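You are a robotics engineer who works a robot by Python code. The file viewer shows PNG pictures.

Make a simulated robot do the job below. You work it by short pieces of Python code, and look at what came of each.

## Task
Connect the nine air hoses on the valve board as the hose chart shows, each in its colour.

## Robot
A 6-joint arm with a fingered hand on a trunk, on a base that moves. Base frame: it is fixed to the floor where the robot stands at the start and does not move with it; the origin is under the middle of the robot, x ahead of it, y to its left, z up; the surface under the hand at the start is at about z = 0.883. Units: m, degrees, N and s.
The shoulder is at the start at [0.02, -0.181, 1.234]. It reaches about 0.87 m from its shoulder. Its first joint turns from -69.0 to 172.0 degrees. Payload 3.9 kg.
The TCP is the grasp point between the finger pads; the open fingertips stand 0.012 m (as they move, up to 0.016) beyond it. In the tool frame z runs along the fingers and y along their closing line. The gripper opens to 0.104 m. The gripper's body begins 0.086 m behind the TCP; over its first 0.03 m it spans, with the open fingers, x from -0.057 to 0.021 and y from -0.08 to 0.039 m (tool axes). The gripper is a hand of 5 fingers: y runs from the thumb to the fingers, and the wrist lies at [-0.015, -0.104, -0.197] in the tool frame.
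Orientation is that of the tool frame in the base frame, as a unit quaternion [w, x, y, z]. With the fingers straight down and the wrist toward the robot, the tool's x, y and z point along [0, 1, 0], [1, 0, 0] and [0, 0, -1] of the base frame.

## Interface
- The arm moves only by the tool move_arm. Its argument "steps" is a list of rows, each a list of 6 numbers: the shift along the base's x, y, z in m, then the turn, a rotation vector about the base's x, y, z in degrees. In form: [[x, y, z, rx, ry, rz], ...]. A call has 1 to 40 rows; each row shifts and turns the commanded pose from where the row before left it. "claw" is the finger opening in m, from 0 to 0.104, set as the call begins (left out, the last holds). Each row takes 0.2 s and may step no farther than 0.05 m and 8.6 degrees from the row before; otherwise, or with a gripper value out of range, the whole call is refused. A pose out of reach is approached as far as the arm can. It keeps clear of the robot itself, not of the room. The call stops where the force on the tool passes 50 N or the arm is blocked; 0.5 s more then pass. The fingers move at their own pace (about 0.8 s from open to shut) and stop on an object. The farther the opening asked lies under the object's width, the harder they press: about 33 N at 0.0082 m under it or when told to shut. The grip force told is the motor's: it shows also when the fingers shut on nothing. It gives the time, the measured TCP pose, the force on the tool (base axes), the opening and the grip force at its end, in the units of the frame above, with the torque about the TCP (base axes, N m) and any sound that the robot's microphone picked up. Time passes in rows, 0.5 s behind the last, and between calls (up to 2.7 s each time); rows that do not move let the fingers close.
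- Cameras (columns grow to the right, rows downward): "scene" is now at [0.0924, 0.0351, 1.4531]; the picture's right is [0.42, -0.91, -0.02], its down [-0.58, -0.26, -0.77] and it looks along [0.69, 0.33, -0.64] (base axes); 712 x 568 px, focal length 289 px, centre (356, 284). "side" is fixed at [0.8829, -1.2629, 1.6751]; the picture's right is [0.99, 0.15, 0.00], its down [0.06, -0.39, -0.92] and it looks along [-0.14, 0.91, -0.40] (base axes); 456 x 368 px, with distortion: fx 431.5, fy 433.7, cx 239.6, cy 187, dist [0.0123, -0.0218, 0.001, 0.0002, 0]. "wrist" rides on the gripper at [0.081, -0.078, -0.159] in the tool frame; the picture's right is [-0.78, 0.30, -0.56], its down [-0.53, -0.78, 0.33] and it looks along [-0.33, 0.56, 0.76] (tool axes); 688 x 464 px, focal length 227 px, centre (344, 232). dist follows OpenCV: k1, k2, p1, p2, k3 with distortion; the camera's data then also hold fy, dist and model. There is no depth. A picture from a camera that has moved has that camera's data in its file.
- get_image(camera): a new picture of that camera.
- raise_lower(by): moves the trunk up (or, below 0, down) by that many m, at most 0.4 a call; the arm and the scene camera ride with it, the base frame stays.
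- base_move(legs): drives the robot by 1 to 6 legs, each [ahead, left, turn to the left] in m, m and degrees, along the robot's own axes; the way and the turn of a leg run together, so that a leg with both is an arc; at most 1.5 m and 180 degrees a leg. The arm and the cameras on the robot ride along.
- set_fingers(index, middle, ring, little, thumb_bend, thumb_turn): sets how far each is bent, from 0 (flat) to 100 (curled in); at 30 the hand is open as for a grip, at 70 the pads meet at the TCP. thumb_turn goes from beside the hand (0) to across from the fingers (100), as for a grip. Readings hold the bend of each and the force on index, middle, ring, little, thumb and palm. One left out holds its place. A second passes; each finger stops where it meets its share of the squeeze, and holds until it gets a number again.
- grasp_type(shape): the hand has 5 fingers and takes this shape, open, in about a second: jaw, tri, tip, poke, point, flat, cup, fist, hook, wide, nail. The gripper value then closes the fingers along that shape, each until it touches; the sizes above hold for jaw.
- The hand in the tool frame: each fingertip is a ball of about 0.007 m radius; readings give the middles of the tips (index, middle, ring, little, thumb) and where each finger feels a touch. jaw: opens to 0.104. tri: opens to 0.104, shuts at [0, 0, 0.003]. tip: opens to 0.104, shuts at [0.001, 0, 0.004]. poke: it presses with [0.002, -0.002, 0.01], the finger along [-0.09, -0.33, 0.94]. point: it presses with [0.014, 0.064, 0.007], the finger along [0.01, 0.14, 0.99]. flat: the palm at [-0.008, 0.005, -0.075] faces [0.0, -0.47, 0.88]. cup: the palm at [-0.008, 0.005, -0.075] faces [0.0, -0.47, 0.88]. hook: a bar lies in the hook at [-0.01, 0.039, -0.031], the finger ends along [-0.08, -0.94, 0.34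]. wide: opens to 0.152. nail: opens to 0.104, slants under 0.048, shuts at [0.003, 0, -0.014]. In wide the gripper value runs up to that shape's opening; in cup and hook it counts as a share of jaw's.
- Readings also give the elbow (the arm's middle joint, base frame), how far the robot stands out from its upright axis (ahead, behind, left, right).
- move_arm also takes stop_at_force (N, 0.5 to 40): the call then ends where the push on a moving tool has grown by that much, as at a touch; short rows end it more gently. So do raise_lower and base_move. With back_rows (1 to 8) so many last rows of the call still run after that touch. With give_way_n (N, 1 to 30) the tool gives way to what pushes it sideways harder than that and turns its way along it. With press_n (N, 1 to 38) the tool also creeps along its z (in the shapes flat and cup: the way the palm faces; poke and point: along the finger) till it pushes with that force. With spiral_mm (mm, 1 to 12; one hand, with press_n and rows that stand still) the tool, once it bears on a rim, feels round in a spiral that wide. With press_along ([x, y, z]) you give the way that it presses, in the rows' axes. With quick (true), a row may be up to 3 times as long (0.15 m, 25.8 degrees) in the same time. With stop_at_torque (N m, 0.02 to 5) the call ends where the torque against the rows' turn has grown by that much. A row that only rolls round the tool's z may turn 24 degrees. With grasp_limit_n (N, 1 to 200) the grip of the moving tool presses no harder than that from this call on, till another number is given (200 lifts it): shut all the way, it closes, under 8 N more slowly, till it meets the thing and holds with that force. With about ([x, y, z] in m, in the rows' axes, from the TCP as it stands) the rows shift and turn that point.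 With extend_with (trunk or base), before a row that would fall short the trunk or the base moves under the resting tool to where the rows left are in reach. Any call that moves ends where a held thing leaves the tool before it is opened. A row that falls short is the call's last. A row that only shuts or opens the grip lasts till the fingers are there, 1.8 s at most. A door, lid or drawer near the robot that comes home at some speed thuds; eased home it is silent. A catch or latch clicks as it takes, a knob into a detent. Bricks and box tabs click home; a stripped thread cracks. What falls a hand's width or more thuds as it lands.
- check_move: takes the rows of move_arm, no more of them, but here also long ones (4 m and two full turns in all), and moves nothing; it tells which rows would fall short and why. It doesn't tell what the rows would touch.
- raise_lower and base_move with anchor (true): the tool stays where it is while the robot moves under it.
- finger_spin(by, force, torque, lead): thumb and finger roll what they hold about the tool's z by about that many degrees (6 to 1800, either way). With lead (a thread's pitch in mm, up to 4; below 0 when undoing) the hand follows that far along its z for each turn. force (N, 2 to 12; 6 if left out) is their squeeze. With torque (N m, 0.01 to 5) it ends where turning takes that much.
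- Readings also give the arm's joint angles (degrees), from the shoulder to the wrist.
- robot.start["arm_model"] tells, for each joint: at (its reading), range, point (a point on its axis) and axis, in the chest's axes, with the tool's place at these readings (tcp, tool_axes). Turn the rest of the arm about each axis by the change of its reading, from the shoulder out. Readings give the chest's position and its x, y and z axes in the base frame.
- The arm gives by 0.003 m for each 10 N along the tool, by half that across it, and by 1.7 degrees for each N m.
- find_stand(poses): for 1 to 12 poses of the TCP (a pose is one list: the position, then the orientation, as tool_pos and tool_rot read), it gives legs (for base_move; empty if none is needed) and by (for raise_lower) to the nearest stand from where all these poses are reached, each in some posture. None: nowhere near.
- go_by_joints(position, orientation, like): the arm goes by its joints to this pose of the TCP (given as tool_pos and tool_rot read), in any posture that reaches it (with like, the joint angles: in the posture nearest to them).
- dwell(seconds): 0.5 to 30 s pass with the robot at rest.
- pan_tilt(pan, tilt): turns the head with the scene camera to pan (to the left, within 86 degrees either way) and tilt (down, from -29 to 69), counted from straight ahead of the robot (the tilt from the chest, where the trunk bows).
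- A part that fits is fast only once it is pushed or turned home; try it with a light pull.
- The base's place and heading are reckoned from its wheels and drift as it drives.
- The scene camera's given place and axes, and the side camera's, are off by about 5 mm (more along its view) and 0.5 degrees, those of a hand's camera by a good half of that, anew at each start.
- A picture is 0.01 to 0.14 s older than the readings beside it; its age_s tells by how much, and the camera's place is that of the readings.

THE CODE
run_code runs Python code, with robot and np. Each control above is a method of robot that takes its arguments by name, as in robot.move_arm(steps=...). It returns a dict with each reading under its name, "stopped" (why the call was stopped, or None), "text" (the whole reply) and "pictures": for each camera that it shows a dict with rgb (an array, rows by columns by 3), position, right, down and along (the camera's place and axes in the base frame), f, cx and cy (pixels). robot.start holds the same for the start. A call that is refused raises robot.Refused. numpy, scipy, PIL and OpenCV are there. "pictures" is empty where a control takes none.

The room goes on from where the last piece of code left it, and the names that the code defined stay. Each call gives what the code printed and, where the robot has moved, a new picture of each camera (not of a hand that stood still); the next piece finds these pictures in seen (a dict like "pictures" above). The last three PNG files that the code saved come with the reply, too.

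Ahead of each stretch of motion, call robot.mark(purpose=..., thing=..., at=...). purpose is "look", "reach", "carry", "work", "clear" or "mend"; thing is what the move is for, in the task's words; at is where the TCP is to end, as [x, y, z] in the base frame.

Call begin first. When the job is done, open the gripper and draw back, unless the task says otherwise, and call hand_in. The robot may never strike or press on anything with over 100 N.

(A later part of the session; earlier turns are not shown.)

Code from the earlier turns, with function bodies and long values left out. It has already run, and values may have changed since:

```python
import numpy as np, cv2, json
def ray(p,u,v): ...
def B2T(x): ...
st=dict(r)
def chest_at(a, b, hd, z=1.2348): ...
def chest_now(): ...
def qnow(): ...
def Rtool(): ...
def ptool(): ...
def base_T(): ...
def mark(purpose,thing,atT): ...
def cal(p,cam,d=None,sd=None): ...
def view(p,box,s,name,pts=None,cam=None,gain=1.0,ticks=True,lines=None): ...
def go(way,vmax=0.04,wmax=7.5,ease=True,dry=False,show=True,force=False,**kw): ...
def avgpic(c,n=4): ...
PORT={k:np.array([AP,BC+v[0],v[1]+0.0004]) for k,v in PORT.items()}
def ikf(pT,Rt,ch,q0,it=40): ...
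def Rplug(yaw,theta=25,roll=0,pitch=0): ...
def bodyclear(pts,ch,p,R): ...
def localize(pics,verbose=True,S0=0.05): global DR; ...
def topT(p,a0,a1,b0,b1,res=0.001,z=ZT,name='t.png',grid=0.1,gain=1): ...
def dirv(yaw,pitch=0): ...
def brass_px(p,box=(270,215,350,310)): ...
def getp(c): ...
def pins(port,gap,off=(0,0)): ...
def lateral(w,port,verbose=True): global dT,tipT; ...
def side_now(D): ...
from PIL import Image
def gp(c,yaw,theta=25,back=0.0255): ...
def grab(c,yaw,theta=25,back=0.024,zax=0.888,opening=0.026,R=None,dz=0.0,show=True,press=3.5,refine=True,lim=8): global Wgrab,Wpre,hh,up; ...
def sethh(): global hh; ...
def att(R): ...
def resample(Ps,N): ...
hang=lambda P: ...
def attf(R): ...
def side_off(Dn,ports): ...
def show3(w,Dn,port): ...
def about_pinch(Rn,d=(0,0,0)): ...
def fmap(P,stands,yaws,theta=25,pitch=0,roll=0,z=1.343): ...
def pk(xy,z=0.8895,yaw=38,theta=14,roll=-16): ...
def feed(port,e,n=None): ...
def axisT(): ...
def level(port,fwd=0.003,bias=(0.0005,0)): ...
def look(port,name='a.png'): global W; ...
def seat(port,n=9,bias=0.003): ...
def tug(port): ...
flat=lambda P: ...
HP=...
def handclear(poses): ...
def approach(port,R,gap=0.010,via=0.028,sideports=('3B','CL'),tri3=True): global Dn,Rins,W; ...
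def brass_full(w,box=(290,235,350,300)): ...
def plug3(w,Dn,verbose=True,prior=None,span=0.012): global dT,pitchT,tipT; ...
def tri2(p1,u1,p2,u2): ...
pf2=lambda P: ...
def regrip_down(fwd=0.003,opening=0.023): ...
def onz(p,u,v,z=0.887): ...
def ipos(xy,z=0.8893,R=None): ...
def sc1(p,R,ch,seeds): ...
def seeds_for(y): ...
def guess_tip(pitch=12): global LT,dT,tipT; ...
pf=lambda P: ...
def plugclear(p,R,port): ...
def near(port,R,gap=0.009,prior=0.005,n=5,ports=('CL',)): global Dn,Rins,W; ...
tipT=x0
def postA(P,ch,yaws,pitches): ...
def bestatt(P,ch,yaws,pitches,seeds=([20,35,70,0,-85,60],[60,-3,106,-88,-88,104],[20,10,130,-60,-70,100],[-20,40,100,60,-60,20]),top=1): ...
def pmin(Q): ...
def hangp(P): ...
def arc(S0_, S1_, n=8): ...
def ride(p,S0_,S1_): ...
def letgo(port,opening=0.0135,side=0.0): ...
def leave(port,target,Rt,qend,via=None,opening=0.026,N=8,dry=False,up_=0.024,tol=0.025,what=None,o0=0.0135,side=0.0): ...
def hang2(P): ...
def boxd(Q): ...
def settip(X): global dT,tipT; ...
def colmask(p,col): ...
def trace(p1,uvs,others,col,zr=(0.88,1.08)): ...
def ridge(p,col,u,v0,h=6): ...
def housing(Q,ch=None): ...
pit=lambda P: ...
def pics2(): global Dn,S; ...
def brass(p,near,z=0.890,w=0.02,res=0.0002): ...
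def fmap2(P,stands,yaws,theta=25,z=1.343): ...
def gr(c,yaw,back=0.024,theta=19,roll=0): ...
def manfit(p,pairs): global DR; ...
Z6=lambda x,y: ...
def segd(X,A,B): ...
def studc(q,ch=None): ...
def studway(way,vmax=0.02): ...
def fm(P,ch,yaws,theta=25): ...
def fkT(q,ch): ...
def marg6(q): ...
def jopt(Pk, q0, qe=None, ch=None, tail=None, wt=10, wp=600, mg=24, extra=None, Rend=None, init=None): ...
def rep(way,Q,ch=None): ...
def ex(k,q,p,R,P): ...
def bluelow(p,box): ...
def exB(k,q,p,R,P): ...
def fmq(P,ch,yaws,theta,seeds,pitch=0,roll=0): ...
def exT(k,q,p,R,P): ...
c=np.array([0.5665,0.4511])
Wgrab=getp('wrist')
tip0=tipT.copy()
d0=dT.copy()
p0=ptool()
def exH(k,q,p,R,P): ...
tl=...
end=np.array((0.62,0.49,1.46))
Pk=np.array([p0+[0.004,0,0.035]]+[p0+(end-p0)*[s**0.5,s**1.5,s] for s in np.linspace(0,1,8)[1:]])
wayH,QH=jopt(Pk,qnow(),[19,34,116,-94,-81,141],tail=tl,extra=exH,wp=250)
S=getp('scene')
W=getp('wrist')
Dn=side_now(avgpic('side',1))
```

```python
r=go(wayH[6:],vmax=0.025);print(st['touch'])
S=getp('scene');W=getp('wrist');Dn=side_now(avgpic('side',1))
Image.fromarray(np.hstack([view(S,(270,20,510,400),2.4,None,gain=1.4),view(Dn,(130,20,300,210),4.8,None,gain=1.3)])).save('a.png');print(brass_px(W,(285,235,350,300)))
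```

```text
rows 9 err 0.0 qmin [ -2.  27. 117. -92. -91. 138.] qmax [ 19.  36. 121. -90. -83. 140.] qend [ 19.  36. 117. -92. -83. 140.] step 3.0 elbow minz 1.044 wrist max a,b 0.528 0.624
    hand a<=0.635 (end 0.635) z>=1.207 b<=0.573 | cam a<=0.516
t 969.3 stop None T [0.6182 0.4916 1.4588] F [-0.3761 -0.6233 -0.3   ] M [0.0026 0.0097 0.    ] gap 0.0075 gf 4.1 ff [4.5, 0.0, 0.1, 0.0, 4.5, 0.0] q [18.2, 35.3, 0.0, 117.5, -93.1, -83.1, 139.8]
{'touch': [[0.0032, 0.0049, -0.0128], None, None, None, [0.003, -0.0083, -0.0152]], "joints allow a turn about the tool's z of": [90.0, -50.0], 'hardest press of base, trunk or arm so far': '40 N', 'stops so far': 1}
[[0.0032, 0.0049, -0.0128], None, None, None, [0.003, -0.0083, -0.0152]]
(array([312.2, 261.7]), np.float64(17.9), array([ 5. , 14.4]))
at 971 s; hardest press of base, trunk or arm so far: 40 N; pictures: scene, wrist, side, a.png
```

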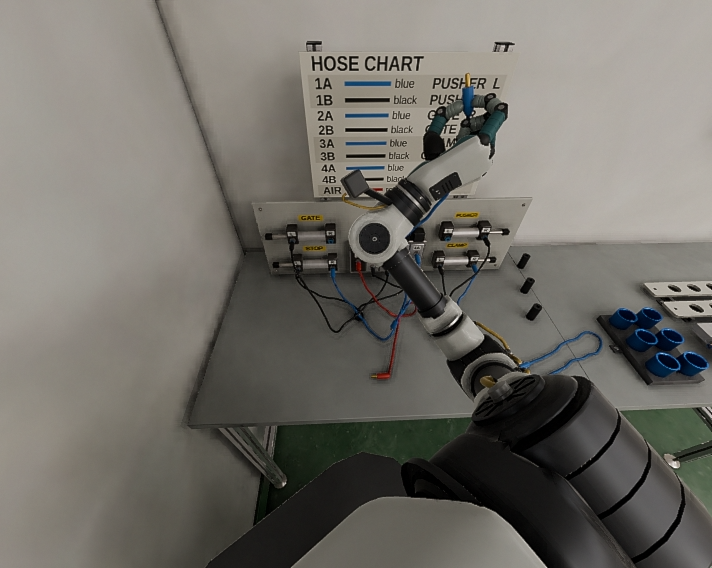

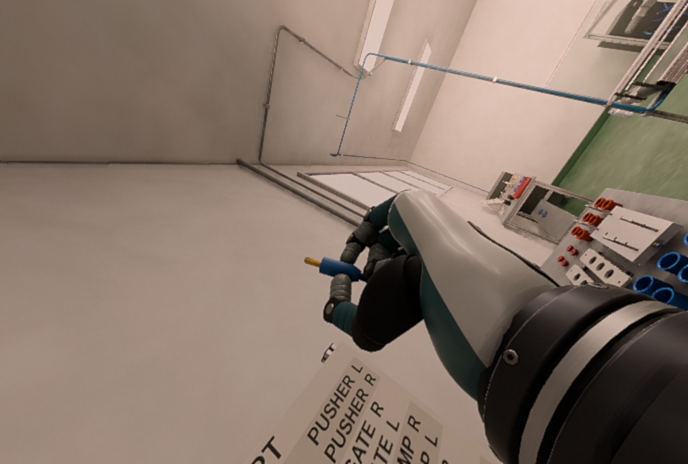

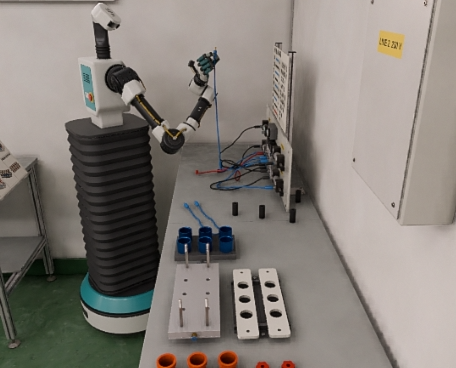

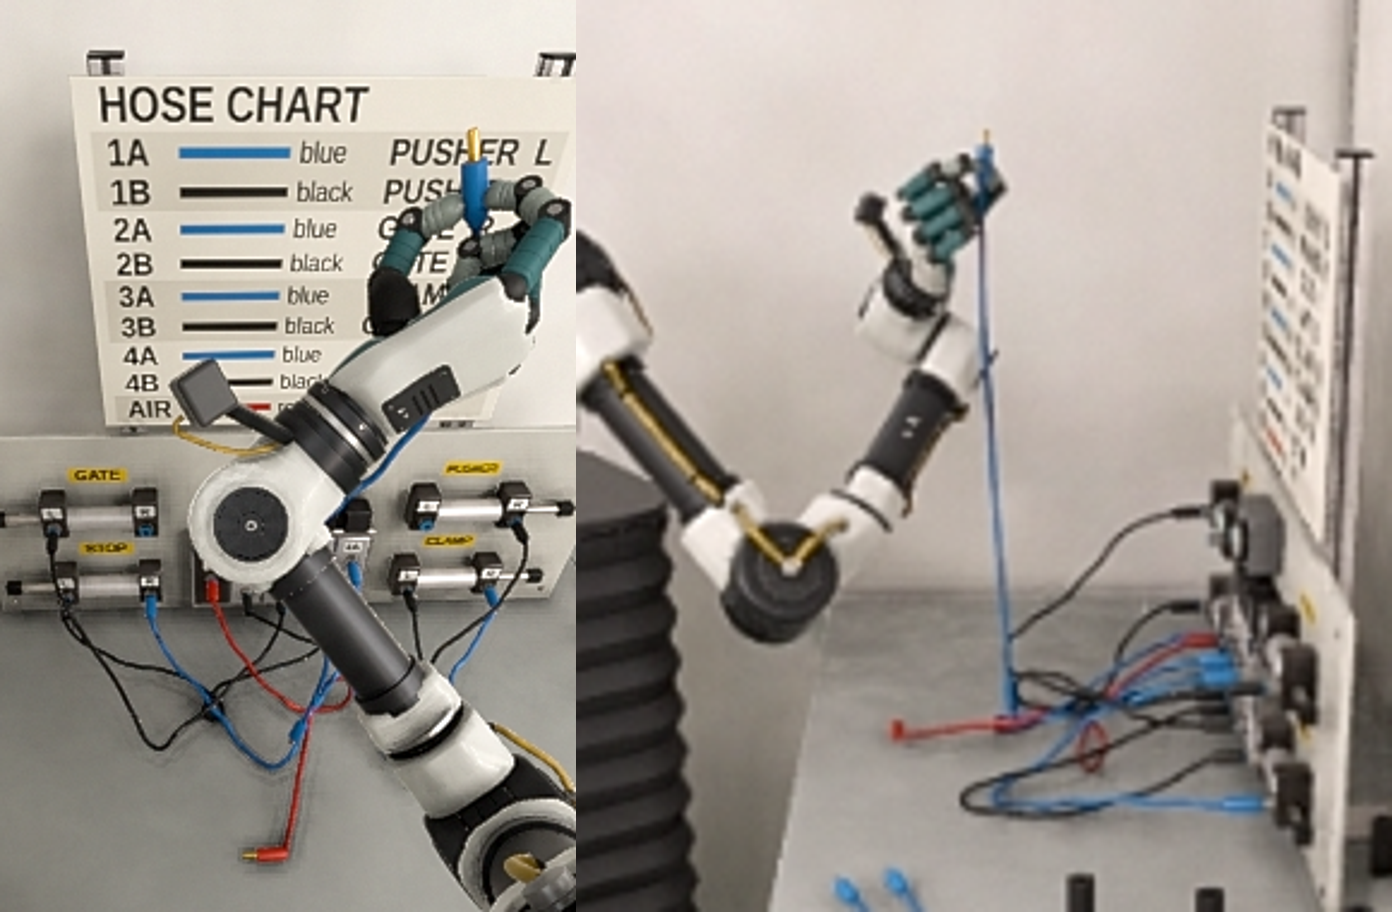

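```python
S=getp('scene');Dn=side_now(avgpic('side',1))
Image.fromarray(np.hstack([view(S,(350,170,470,350),5,None,gain=1.5),view(Dn,(190,90,250,180),10,None,gain=1.3)])).save('a.png')
print(tri2(S,(391.7,331.7),Dn,(220.4,168.3)))
for u in ((445,195),(430,213),(415,228),(406,296),(400,310),(395,321)):
    o,d=ray(S,*u);print(u,[B2T(o+d*t).round(3) for t in [np.interp(a,[B2T(o)[0],B2T(o+d)[0]],[0,1]) for a in (0.615,0.63)]])
```

```text
(array([0.623 , 0.5475, 0.9172]), np.float64(0.007285004761464611))
(445, 195) [array([0.615, 0.496, 1.317]), array([0.63 , 0.49 , 1.309])]
(430, 213) [array([0.615, 0.515, 1.283]), array([0.63 , 0.509, 1.273])]
(415, 228) [array([0.615, 0.537, 1.252]), array([0.63 , 0.532, 1.241])]
(406, 296) [array([0.615, 0.528, 1.064]), array([0.63 , 0.524, 1.047])]
(400, 310) [array([0.615, 0.537, 1.013]), array([0.63 , 0.532, 0.994])]
(395, 321) [array([0.615, 0.544, 0.969]), array([0.63 , 0.54 , 0.949])]
at 976 s; hardest press of base, trunk or arm so far: 40 N; pictures: a.png
```

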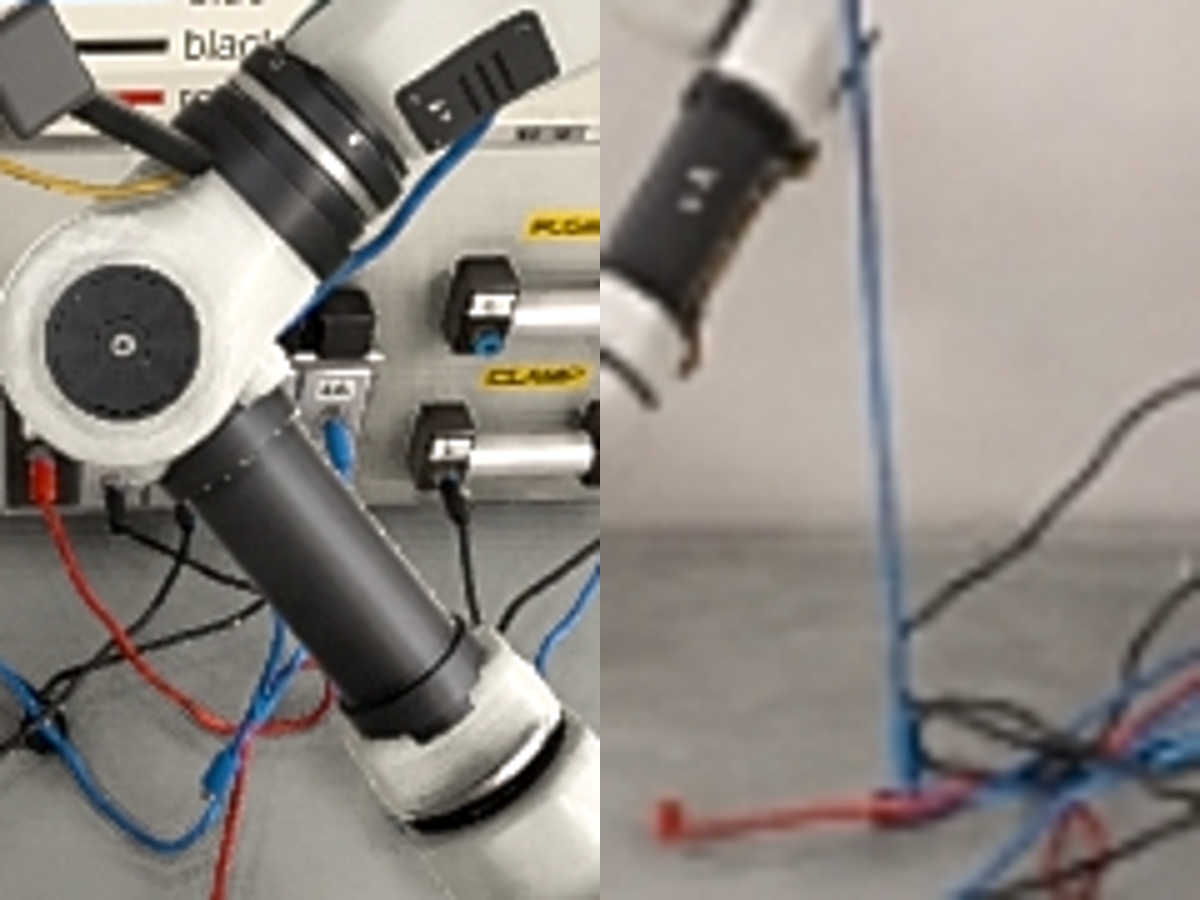

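```python
ch=chest_now();tipT=tip0.copy();dT=d0.copy()
Rins=Rplug(0);pI=pins('2A',0.03);s,qI=sc1(pI,Rins,ch,list(seeds_for(0))[:2]);print(pI,s,qI)
Pk=np.array([(0.585,0.57,1.49),(0.55,0.68,1.49),(0.53,0.785,1.45),(0.555,0.715,1.39),(0.595,0.62,1.32),(0.64,0.555,1.23),(0.69,0.53,1.14),(0.745,0.533,1.05),pI])
tl=[(dirv(60,75),0.4)]*3+[(dirv(0,75),0.4),(dirv(-10,65),0.4),(dirv(-10,50),0.5),(dirv(-5,32),0.6),(dirv(0,14),0.8),None]
def exI(k,q,p,R,P):
    H_=p+HP@R.T;Cm=p+R@np.array([0.087,-0.084,-0.168])
    return np.r_[exB(k,q,p,R,P),max(H_[:,1].max()-0.97,0)*800,max(Cm[1]-0.97,0)*800,max(0.065-bodyclear(P,ch,p,R),0)*400]
way,Q=jopt(Pk,qnow(),qI,tail=tl,extra=exI,wp=250,Rend=Rins);way[-1]=(pI,Rins);rep(way,Q);print(go(way,dry=True,vmax=0.03))
```

```text
[0.7823 0.5318 0.9761] 16.514612130952727 [ 26.2711  16.5313  75.6284 -29.1775 -98.4854 118.5765]
[0.586 0.573 1.49 ] axis yaw,pitch [108.  57.] z [ 0.67 -0.14  0.73] [  23.   23.  116. -113.  -67.  146.] m 26 body 0.146 stud 0.71 hand a 0.605
[0.558 0.679 1.502] axis yaw,pitch [102.  39.] z [0.65 0.07 0.76] [  23.   13.  118. -134.  -48.  149.] m 23 body 0.1 stud 0.76 hand a 0.579
[0.555 0.752 1.453] axis yaw,pitch [95. 24.] z [0.75 0.26 0.61] [  15.    7.  122. -147.  -32.  151.] m 17 body 0.057 stud 0.77 hand a 0.569
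[0.561 0.71  1.393] axis yaw,pitch [91. 29.] z [0.8  0.19 0.57] [   5.   10.  121. -140.  -45.  149.] m 23 body 0.056 stud 0.74 hand a 0.572
[0.596 0.623 1.321] axis yaw,pitch [77. 46.] z [ 0.89 -0.06  0.45] [   0.   11.  114. -124.  -65.  147.] m 25 body 0.064 stud 0.72 hand a 0.603
[0.643 0.553 1.231] axis yaw,pitch [40. 51.] z [ 0.93 -0.34  0.15] [   2.   10.  105. -107.  -81.  140.] m 32 body 0.064 stud 0.73 hand a 0.647
[0.697 0.524 1.14 ] axis yaw,pitch [ 7. 39.] z [ 0.84 -0.45 -0.3 ] [ 11.   8.  94. -85. -92. 130.] m 23 body 0.062 stud 0.76 hand a 0.7
[0.759 0.534 1.053] axis yaw,pitch [-3. 16.] z [ 0.64 -0.28 -0.72] [ 23.  10.  81. -57. -98. 122.] m 17 body 0.084 stud 0.77 hand a 0.764
[0.782 0.532 0.976] axis yaw,pitch [0. 0.] z [ 0.42  0.   -0.91] [ 26.  16.  75. -29. -98. 119.] m 17 body 0.121 stud 0.75 hand a 0.788
rows 33 err 0.0 qmin [   0.    8.   76. -145.  -99.  119.] qmax [ 26.  34. 122. -29. -34. 150.] qend [ 26.  17.  76. -29. -98. 119.] step 9.0 elbow minz 1.015 wrist max a,b 0.685 0.725
    hand a<=0.788 (end 0.788) z>=0.986 b<=0.769 | cam a<=0.804
True
at 979 s; hardest press of base, trunk or arm so far: 40 N; pictures: scene, wrist, side
```

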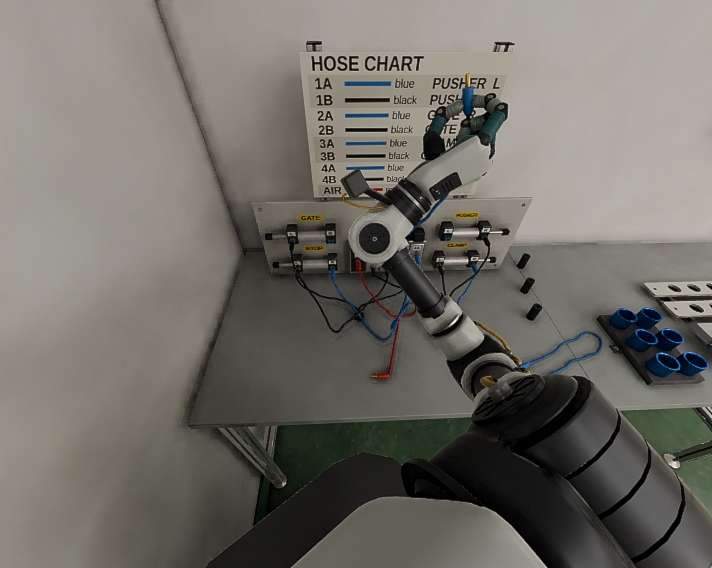

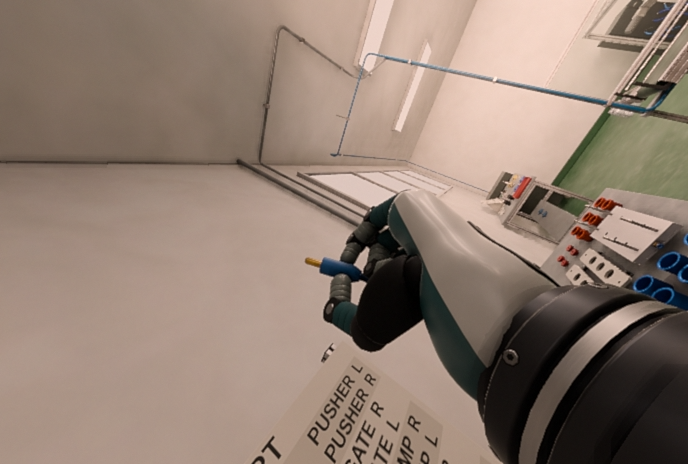

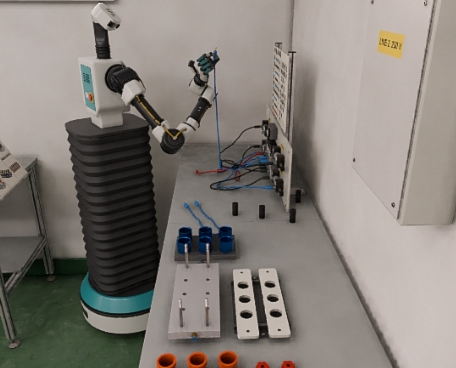

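```python
Pk=np.array([(0.58,0.57,1.49),(0.55,0.66,1.485),(0.55,0.715,1.445),(0.555,0.70,1.385),(0.585,0.63,1.31),(0.635,0.56,1.225),(0.69,0.53,1.14),(0.745,0.533,1.05),pI])
wayC,QC=jopt(Pk,qnow(),qI,tail=tl,extra=exI,wp=300,Rend=Rins,init=Q);wayC[-1]=(pI,Rins);rep(wayC,QC)
mark('carry','far blue hose: free end to the left, plug to port 2A',pI)
r=go(wayC[:4],vmax=0.025)
S=getp('scene');W=getp('wrist');Dn=side_now(avgpic('side',1))
Image.fromarray(np.hstack([view(S,(200,50,480,430),2.4,None,gain=1.4),view(Dn,(130,20,300,210),4.8,None,gain=1.3)])).save('a.png');print(brass_px(W,(285,235,350,300)))
```

```text
[0.583 0.572 1.49 ] axis yaw,pitch [103.  52.] z [ 0.67 -0.1   0.73] [  20.   28.  118. -112.  -67.  144.] m 26 body 0.161 stud 0.68 hand a 0.602
[0.556 0.66  1.491] axis yaw,pitch [101.  36.] z [0.64 0.1  0.76] [  19.   21.  120. -130.  -51.  147.] m 24 body 0.126 stud 0.71 hand a 0.577
[0.554 0.714 1.444] axis yaw,pitch [95. 29.] z [0.74 0.2  0.64] [  12.   11.  122. -139.  -40.  149.] m 22 body 0.07 stud 0.74 hand a 0.569
[0.559 0.698 1.385] axis yaw,pitch [89. 29.] z [0.8  0.14 0.58] [   4.   12.  121. -140.  -49.  148.] m 23 body 0.064 stud 0.72 hand a 0.572
[0.588 0.63  1.311] axis yaw,pitch [72. 39.] z [ 0.88 -0.1   0.46] [  -2.   12.  114. -129.  -66.  142.] m 30 body 0.063 stud 0.72 hand a 0.597
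[0.637 0.56  1.226] axis yaw,pitch [40. 44.] z [ 0.91 -0.39  0.16] [   1.   10.  103. -112.  -82.  135.] m 33 body 0.064 stud 0.73 hand a 0.643
[0.695 0.526 1.14 ] axis yaw,pitch [10. 35.] z [ 0.81 -0.51 -0.28] [ 11.   8.  92. -90. -92. 127.] m 23 body 0.063 stud 0.76 hand a 0.698
[0.756 0.534 1.052] axis yaw,pitch [-2. 15.] z [ 0.61 -0.33 -0.72] [ 23.  10.  80. -60. -99. 121.] m 16 body 0.081 stud 0.78 hand a 0.761
[0.782 0.532 0.976] axis yaw,pitch [0. 0.] z [ 0.42  0.   -0.91] [ 26.  16.  75. -29. -98. 119.] m 17 body 0.121 stud 0.75 hand a 0.788
rows 15 err 0.0 qmin [   4.   12.  117. -139.  -82.  140.] qmax [ 20.  35. 122. -94. -42. 148.] qend [   4.   12.  120. -139.  -49.  147.] step 5.0 elbow minz 1.02 wrist max a,b 0.525 0.707
    hand a<=0.631 (end 0.572) z>=1.262 b<=0.743 | cam a<=0.512
t 984.1 stop None T [0.5578 0.6978 1.3843] F [ 0.5872  0.2553 -1.1   ] M [ 0.0141 -0.0245 -0.01  ] gap 0.0068 gf 3.9 ff [4.7, 0.0, 0.0, 0.1, 5.3, 0.0] q [3.7, 12.2, 0.0, 120.6, -139.4, -49.0, 147.7]
{'touch': [[0.0039, 0.0049, -0.012], None, None, None, [0.0021, -0.0079, -0.0141]], "joints allow a turn about the tool's z of": [20.0, -100.0], 'hardest press of base, trunk or arm so far': '40 N', 'stops so far': 1}
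(array([313.3, 263.2]), np.float64(17.6), array([ 5.3, 12.9]))
at 986 s; hardest press of base, trunk or arm so far: 40 N; pictures: scene, wrist, side, a.png
```

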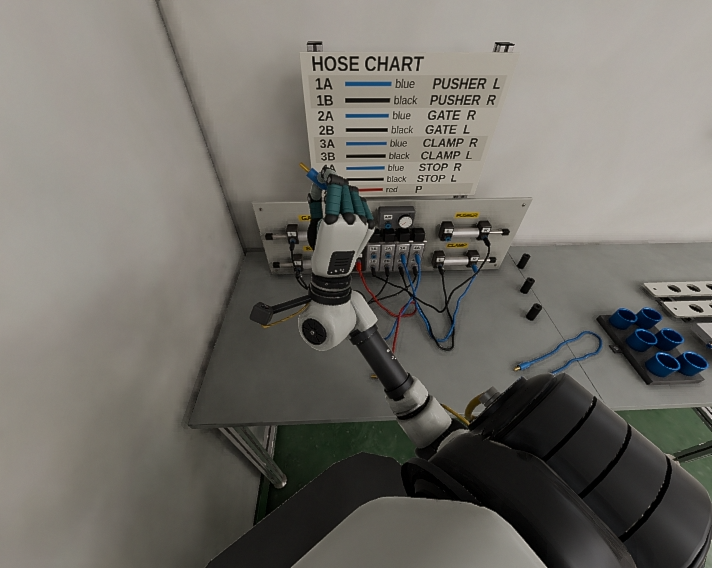

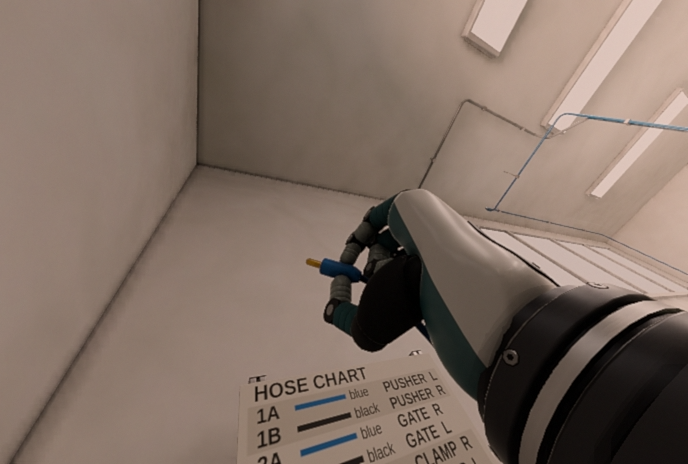

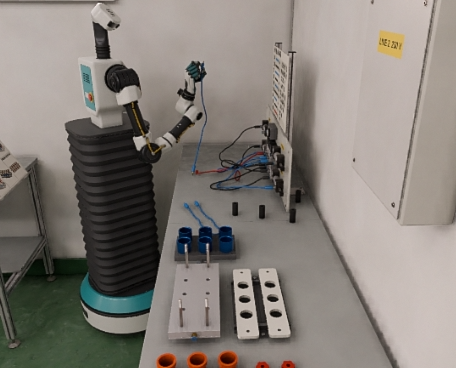

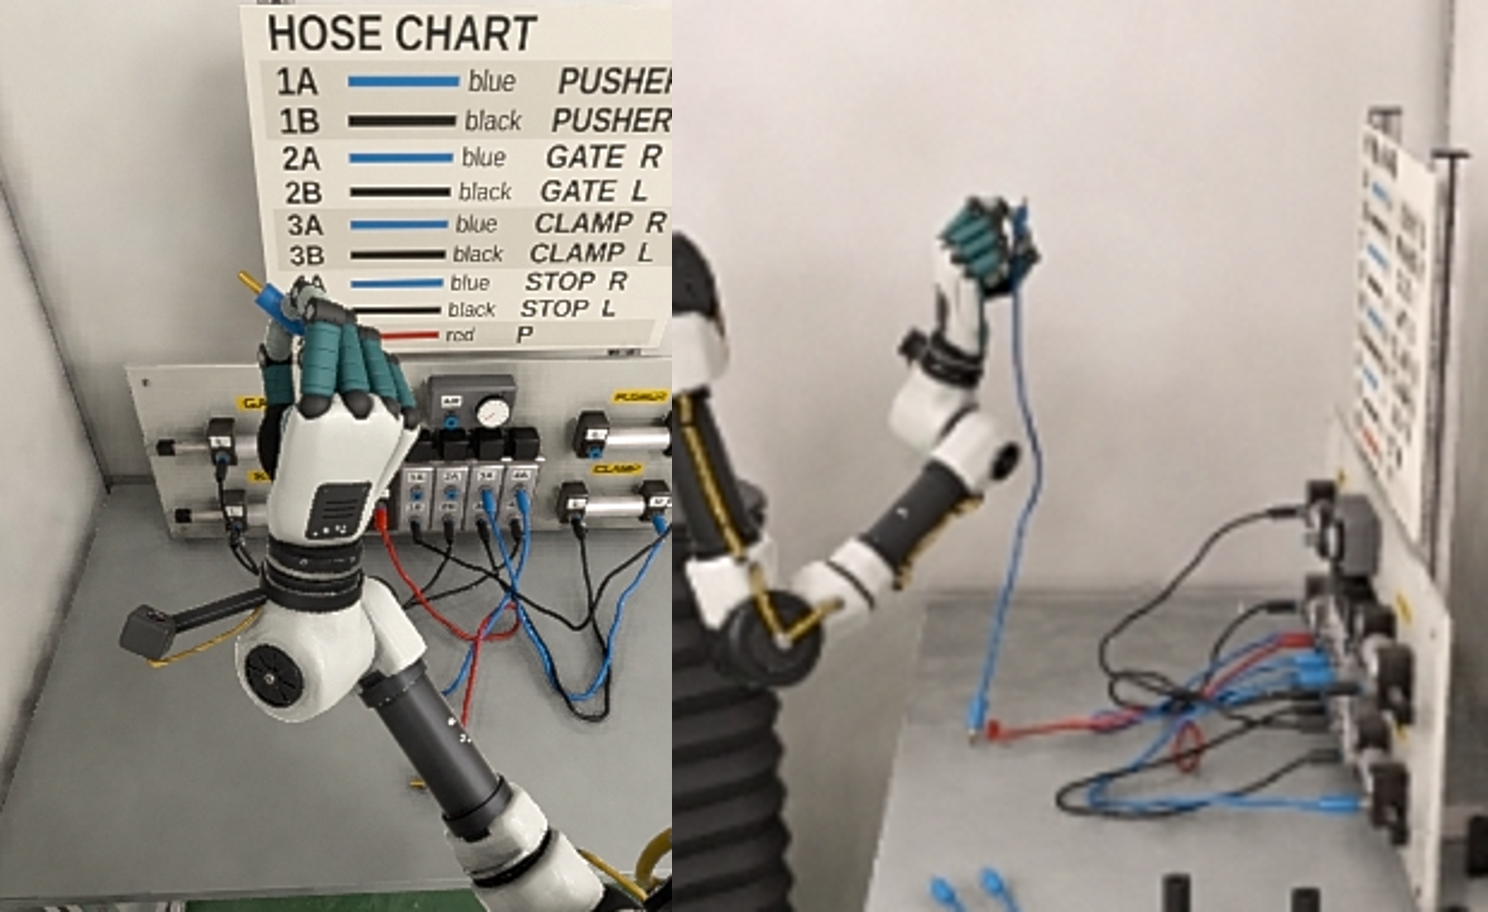

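```python
yaws=[165,180,195,210,225,240,255,270]
def fmw(P,ch,yaws,theta=25,pitch=0):
    row=[]
    for y in yaws:
        R=Rplug(y,theta=theta,pitch=pitch);s,q=sc1(np.array(P),R,ch,[[-25,72,90,120,-70,-70-(y-180)*0.9],[10,55,90,80,-95,-50-(y-180)*0.9]])
        row.append('   .' if q is None else '%4d'%min(s,88-q[1]))
    return ''.join(row)
for stn in (base_T(),(0.10,0.70,42),(0.06,0.70,40),(0.10,0.62,45)):
    ch_=chest_at(*stn,1.343);print(np.round(stn,2));print(' '*14+''.join('%4d'%y for y in yaws))
    for P in ((0.50,0.50),(0.45,0.50),(0.45,0.42),(0.40,0.45),(0.50,0.35),(0.45,0.33),(0.45,0.26)):
        print('%-14s'%(P,)+fmw(list(P)+[0.875],ch_,yaws))
Dn=side_now(avgpic('side',3));view(Dn,(180,120,230,190),14,'a.png',gain=1.3)
o,d=ray(Dn,192.8,175.3);print([B2T(o+d*(z-o[2])/d[2]).round(3) for z in (0.882,0.9,0.92)])
```

```text
[ 0.11  0.68 32.74]
               165 180 195 210 225 240 255 270
(0.5, 0.5)      10  21  29  12   .   .   .   .
(0.45, 0.5)     -6  10  23  22   5   .   .   .
(0.45, 0.42)     .   .   6  17  18   4   .   .
(0.4, 0.45)      .   .  -8  12  25   7   .   .
(0.5, 0.35)      1   8  15  21  11   2   .   .
(0.45, 0.33)     .   .   0   5  11  17  12   4
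(0.45, 0.26)     .   5   6   7   8   8   8   6
[ 0.1  0.7 42. ]
               165 180 195 210 225 240 255 270
(0.5, 0.5)       .   .   5  16  22   8   .   .
(0.45, 0.5)      .   .   .   2  16  18   2   .
(0.45, 0.42)     .   .   .   .   .   0  12  14
(0.4, 0.45)      .   .   .   .   .   .  17   8
(0.5, 0.35)      .   .   2   3   5   6   7   9
(0.45, 0.33)     .   .   .   .   .   .   .   .
(0.45, 0.26)     .   0   0   .   .   .   .   .
[ 0.06  0.7  40.  ]
               165 180 195 210 225 240 255 270
(0.5, 0.5)       0  11  20  20   7   .   .   .
(0.45, 0.5)      .  -5   8  19  19   4   .   .
(0.45, 0.42)     .   .  -2   6  14  19   8   .
(0.4, 0.45)      .   .   .   .   5  17  12   .
(0.5, 0.35)      5  11  15  18  15  10   7   5
(0.45, 0.33)     .   1   3   5   6   7   7   8
(0.45, 0.26)     8  14  14  12  10   6  -4   .
[ 0.1   0.62 45.  ]
               165 180 195 210 225 240 255 270
(0.5, 0.5)       .   0  13  24  17   1   .   .
(0.45, 0.5)      .   .   2  18  26   7   .   .
(0.45, 0.42)     .   .   .   .   4  18  12   .
(0.4, 0.45)      .   .   .   .   7  22   7   .
(0.5, 0.35)      .   .   .  -5   3  10  16  12
(0.45, 0.33)     .   .   .   .   .   .   .  -2
(0.45, 0.26)     .   .   .   .   .   .   .   .
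[array([0.49 , 0.558, 0.882]), array([0.492, 0.513, 0.9  ]), array([0.495, 0.463, 0.92 ])]
at 991 s; hardest press of base, trunk or arm so far: 40 N; pictures: a.png
```

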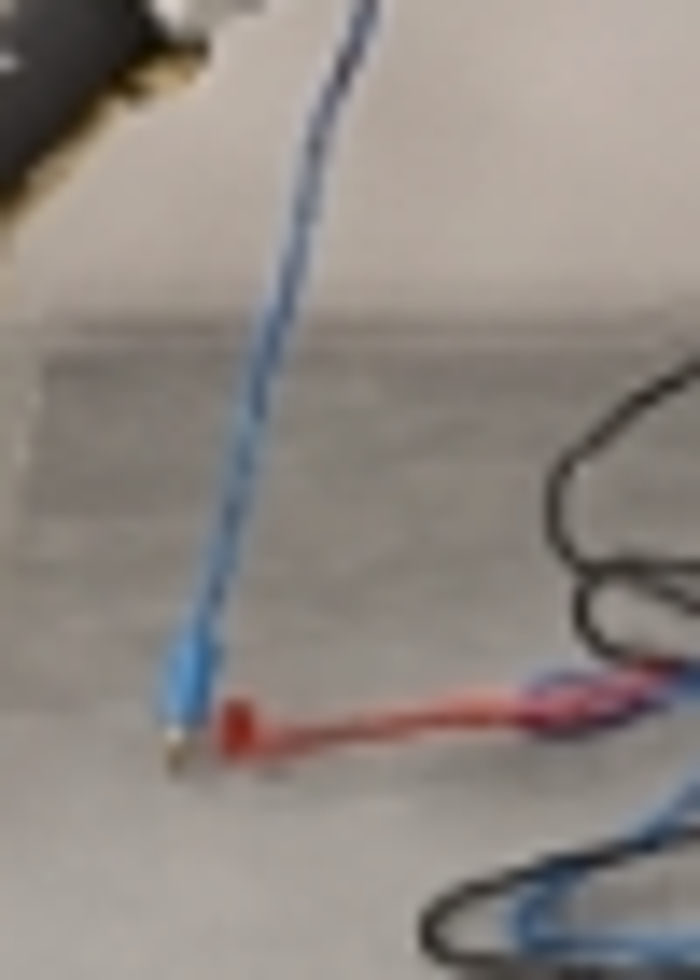

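```python
ch=chest_now();R0=Rtool();p0=ptool()
pa=p0+[0.012,-0.035,0.025];pb=p0+[0.035,-0.11,0.02];pc_=p0+[0.042,-0.125,-0.03]
qc,e,_=ikf(pc_,R0,ch,qnow());print(qc,e)
Pk=np.array([(0.615,0.565,1.28),(0.645,0.55,1.21),(0.69,0.535,1.135),(0.745,0.533,1.05),pI])
tl2=[(dirv(70,35),0.4),(dirv(45,35),0.4),(dirv(20,28),0.6),(dirv(5,12),0.8),None]
w2,Q2=jopt(Pk,qc,qI,tail=tl2,extra=exI,wp=300,Rend=Rins);w2=[fkT(q,ch)[:2] for q in Q2];w2[-1]=(pI,Rins);rep(w2,Q2)
wayC=[(pa,R0),(pb,R0),(pc_,R0)]+w2
if go(wayC,dry=True,vmax=0.025):
    r=go(wayC[:5],vmax=0.025,show=False);print(r['stopped'],ptool())
    S=getp('scene');W=getp('wrist');Dn=side_now(avgpic('side',1))
    Image.fromarray(np.hstack([view(S,(250,170,500,440),3.4,None,gain=1.4),view(Dn,(150,80,290,210),7.06,None,gain=1.3)[:918]])).save('a.png');print(brass_px(W,(285,235,350,300)))
```

```text
[ -10.0057   47.6885  114.5311 -111.3239  -77.3169  149.3676] 2.1563635787205036e-06
[0.616 0.563 1.281] axis yaw,pitch [67. 35.] z [ 0.88 -0.16  0.45] [  -7.   28.  107. -118.  -78.  141.] m 31 body 0.136 stud 0.63 hand a 0.628
[0.646 0.549 1.21 ] axis yaw,pitch [40. 37.] z [ 0.88 -0.44  0.18] [   0.   14.   98. -113.  -84.  133.] m 31 body 0.087 stud 0.71 hand a 0.653
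[0.694 0.532 1.135] axis yaw,pitch [13. 31.] z [ 0.79 -0.57 -0.25] [ 11.   8.  88. -95. -92. 125.] m 23 body 0.063 stud 0.76 hand a 0.698
[0.754 0.534 1.052] axis yaw,pitch [-0. 14.] z [ 0.61 -0.38 -0.7 ] [ 23.   9.  77. -64. -97. 119.] m 18 body 0.079 stud 0.78 hand a 0.759
[0.782 0.532 0.976] axis yaw,pitch [0. 0.] z [ 0.42  0.   -0.91] [ 26.  16.  75. -29. -98. 119.] m 17 body 0.121 stud 0.75 hand a 0.788
rows 27 err 0.0 qmin [  -9.    8.   75. -137.  -99.  119.] qmax [ 26.  48. 122. -29. -49. 148.] qend [ 26.  17.  75. -29. -98. 119.] step 9.0 elbow minz 1.02 wrist max a,b 0.685 0.711
    hand a<=0.788 (end 0.788) z>=0.986 b<=0.726 | cam a<=0.804
None [0.6452 0.548  1.2101]
(array([313.6, 264.6]), np.float64(14.4), array([ 5.1, 12.9]))
at 999 s; hardest press of base, trunk or arm so far: 40 N; pictures: scene, wrist, side, a.png
```

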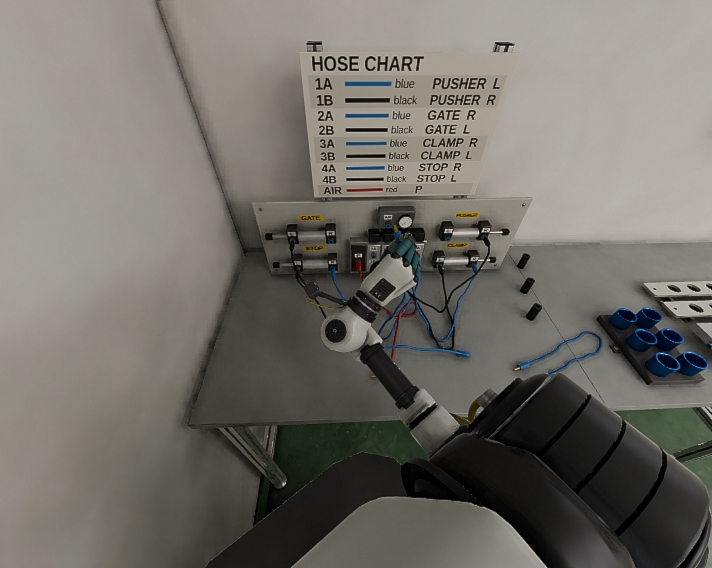

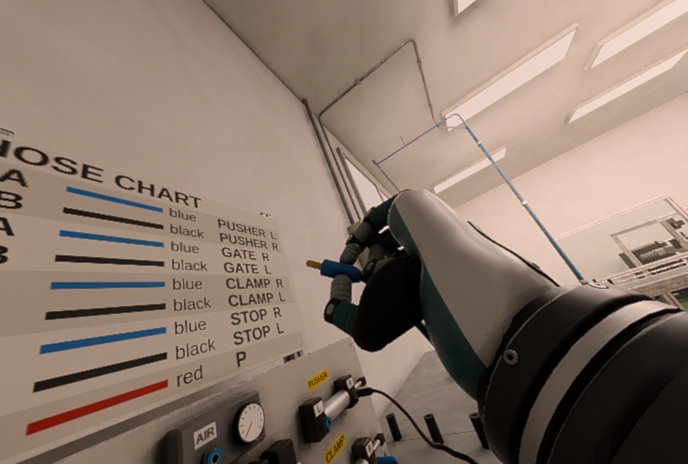

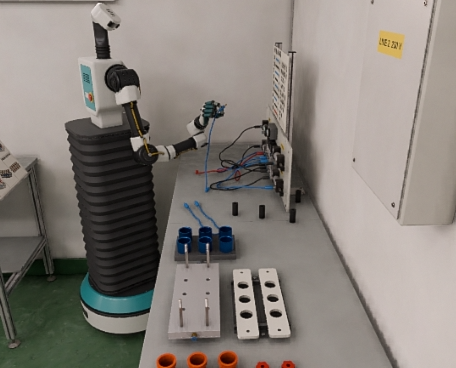

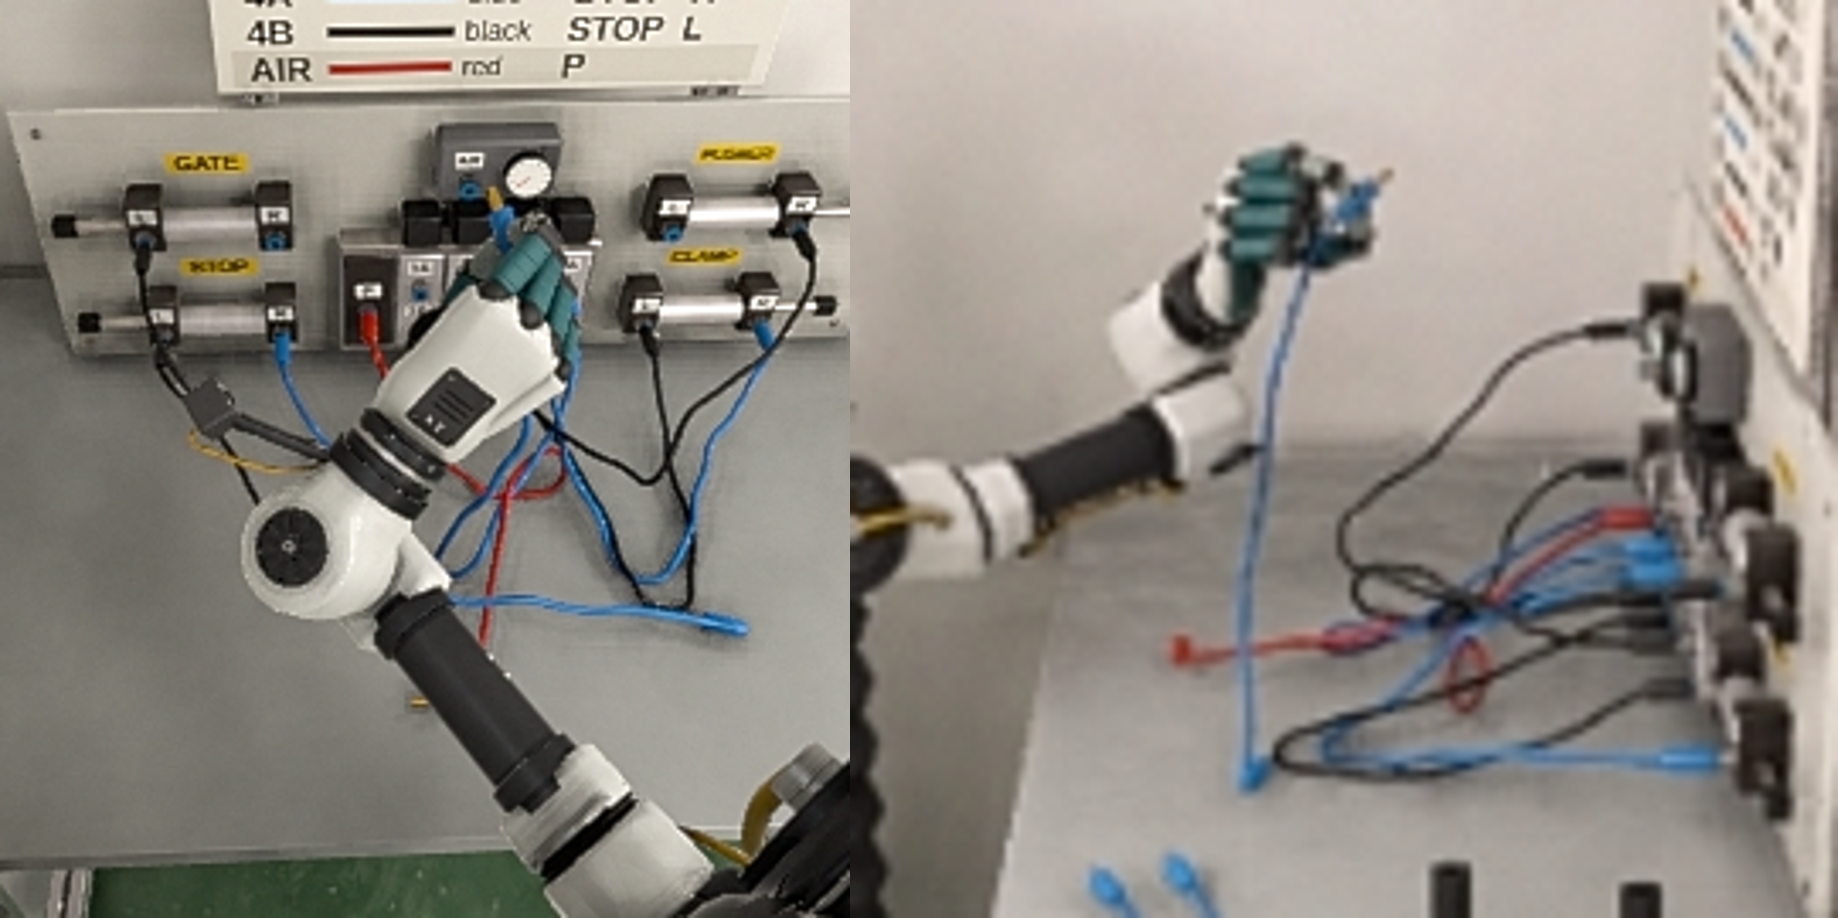

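```python
r=go(wayC[5:],vmax=0.025);print(st['touch'])
S=cal(avgpic('scene',2),'scene');W=cal(avgpic('wrist',2),'wrist');localize([S,W],S0=0.008)
Dn=side_now(avgpic('side',5));sethh();print(brass_px(W,(285,235,350,300)))
x=plug3(W,Dn,prior=0.005);print((x-PORT['2A'])*1000);show3(W,Dn,'2A')
topT(S,0.38,0.82,0.2,0.8,0.0005,z=0.887,name='b.png',grid=0.05,gain=1.3);
```

```text
rows 14 err 0.0 qmin [   1.    8.   75. -112.  -99.  119.] qmax [ 26.  17.  97. -29. -84. 132.] qend [ 26.  17.  75. -29. -98. 119.] step 9.0 elbow minz 1.02 wrist max a,b 0.685 0.71
    hand a<=0.788 (end 0.788) z>=0.986 b<=0.631 | cam a<=0.804
t 1003.0 stop None T [0.7823 0.5339 0.9767] F [ 0.6314  0.0361 -0.8   ] M [-0.0167  0.0149 -0.03  ] gap 0.0068 gf 3.9 ff [5.5, 0.1, 0.1, 0.0, 5.5, 0.0] q [26.0, 16.3, 0.0, 76.5, -29.5, -99.0, 118.5]
{'touch': [[0.0026, 0.0049, -0.0131], None, None, None, [0.0021, -0.0078, -0.0136]], "joints allow a turn about the tool's z of": [50.0, -260.0], 'hardest press of base, trunk or arm so far': '40 N', 'stops so far': 1}
[[0.0026, 0.0049, -0.0131], None, None, None, [0.0021, -0.0078, -0.0136]]
drift [ 8.2 -3. ] -3.03 n 25 rms 0.34 base [ 0.106  0.685 32.673]
(array([312.6, 263.2]), np.float64(16.3), array([ 5.9, 15.4]))
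brass(tool) [ 0.023  -0.0043  0.0002] L 0.0249 q 19.3 in-hand pitch -6.6 world yaw,pitch [ 3.5 -6.9]
[-33.0348   3.07    -2.3286]
at 1003 s; hardest press of base, trunk or arm so far: 40 N; pictures: scene, wrist, side, a.png, b.png
```

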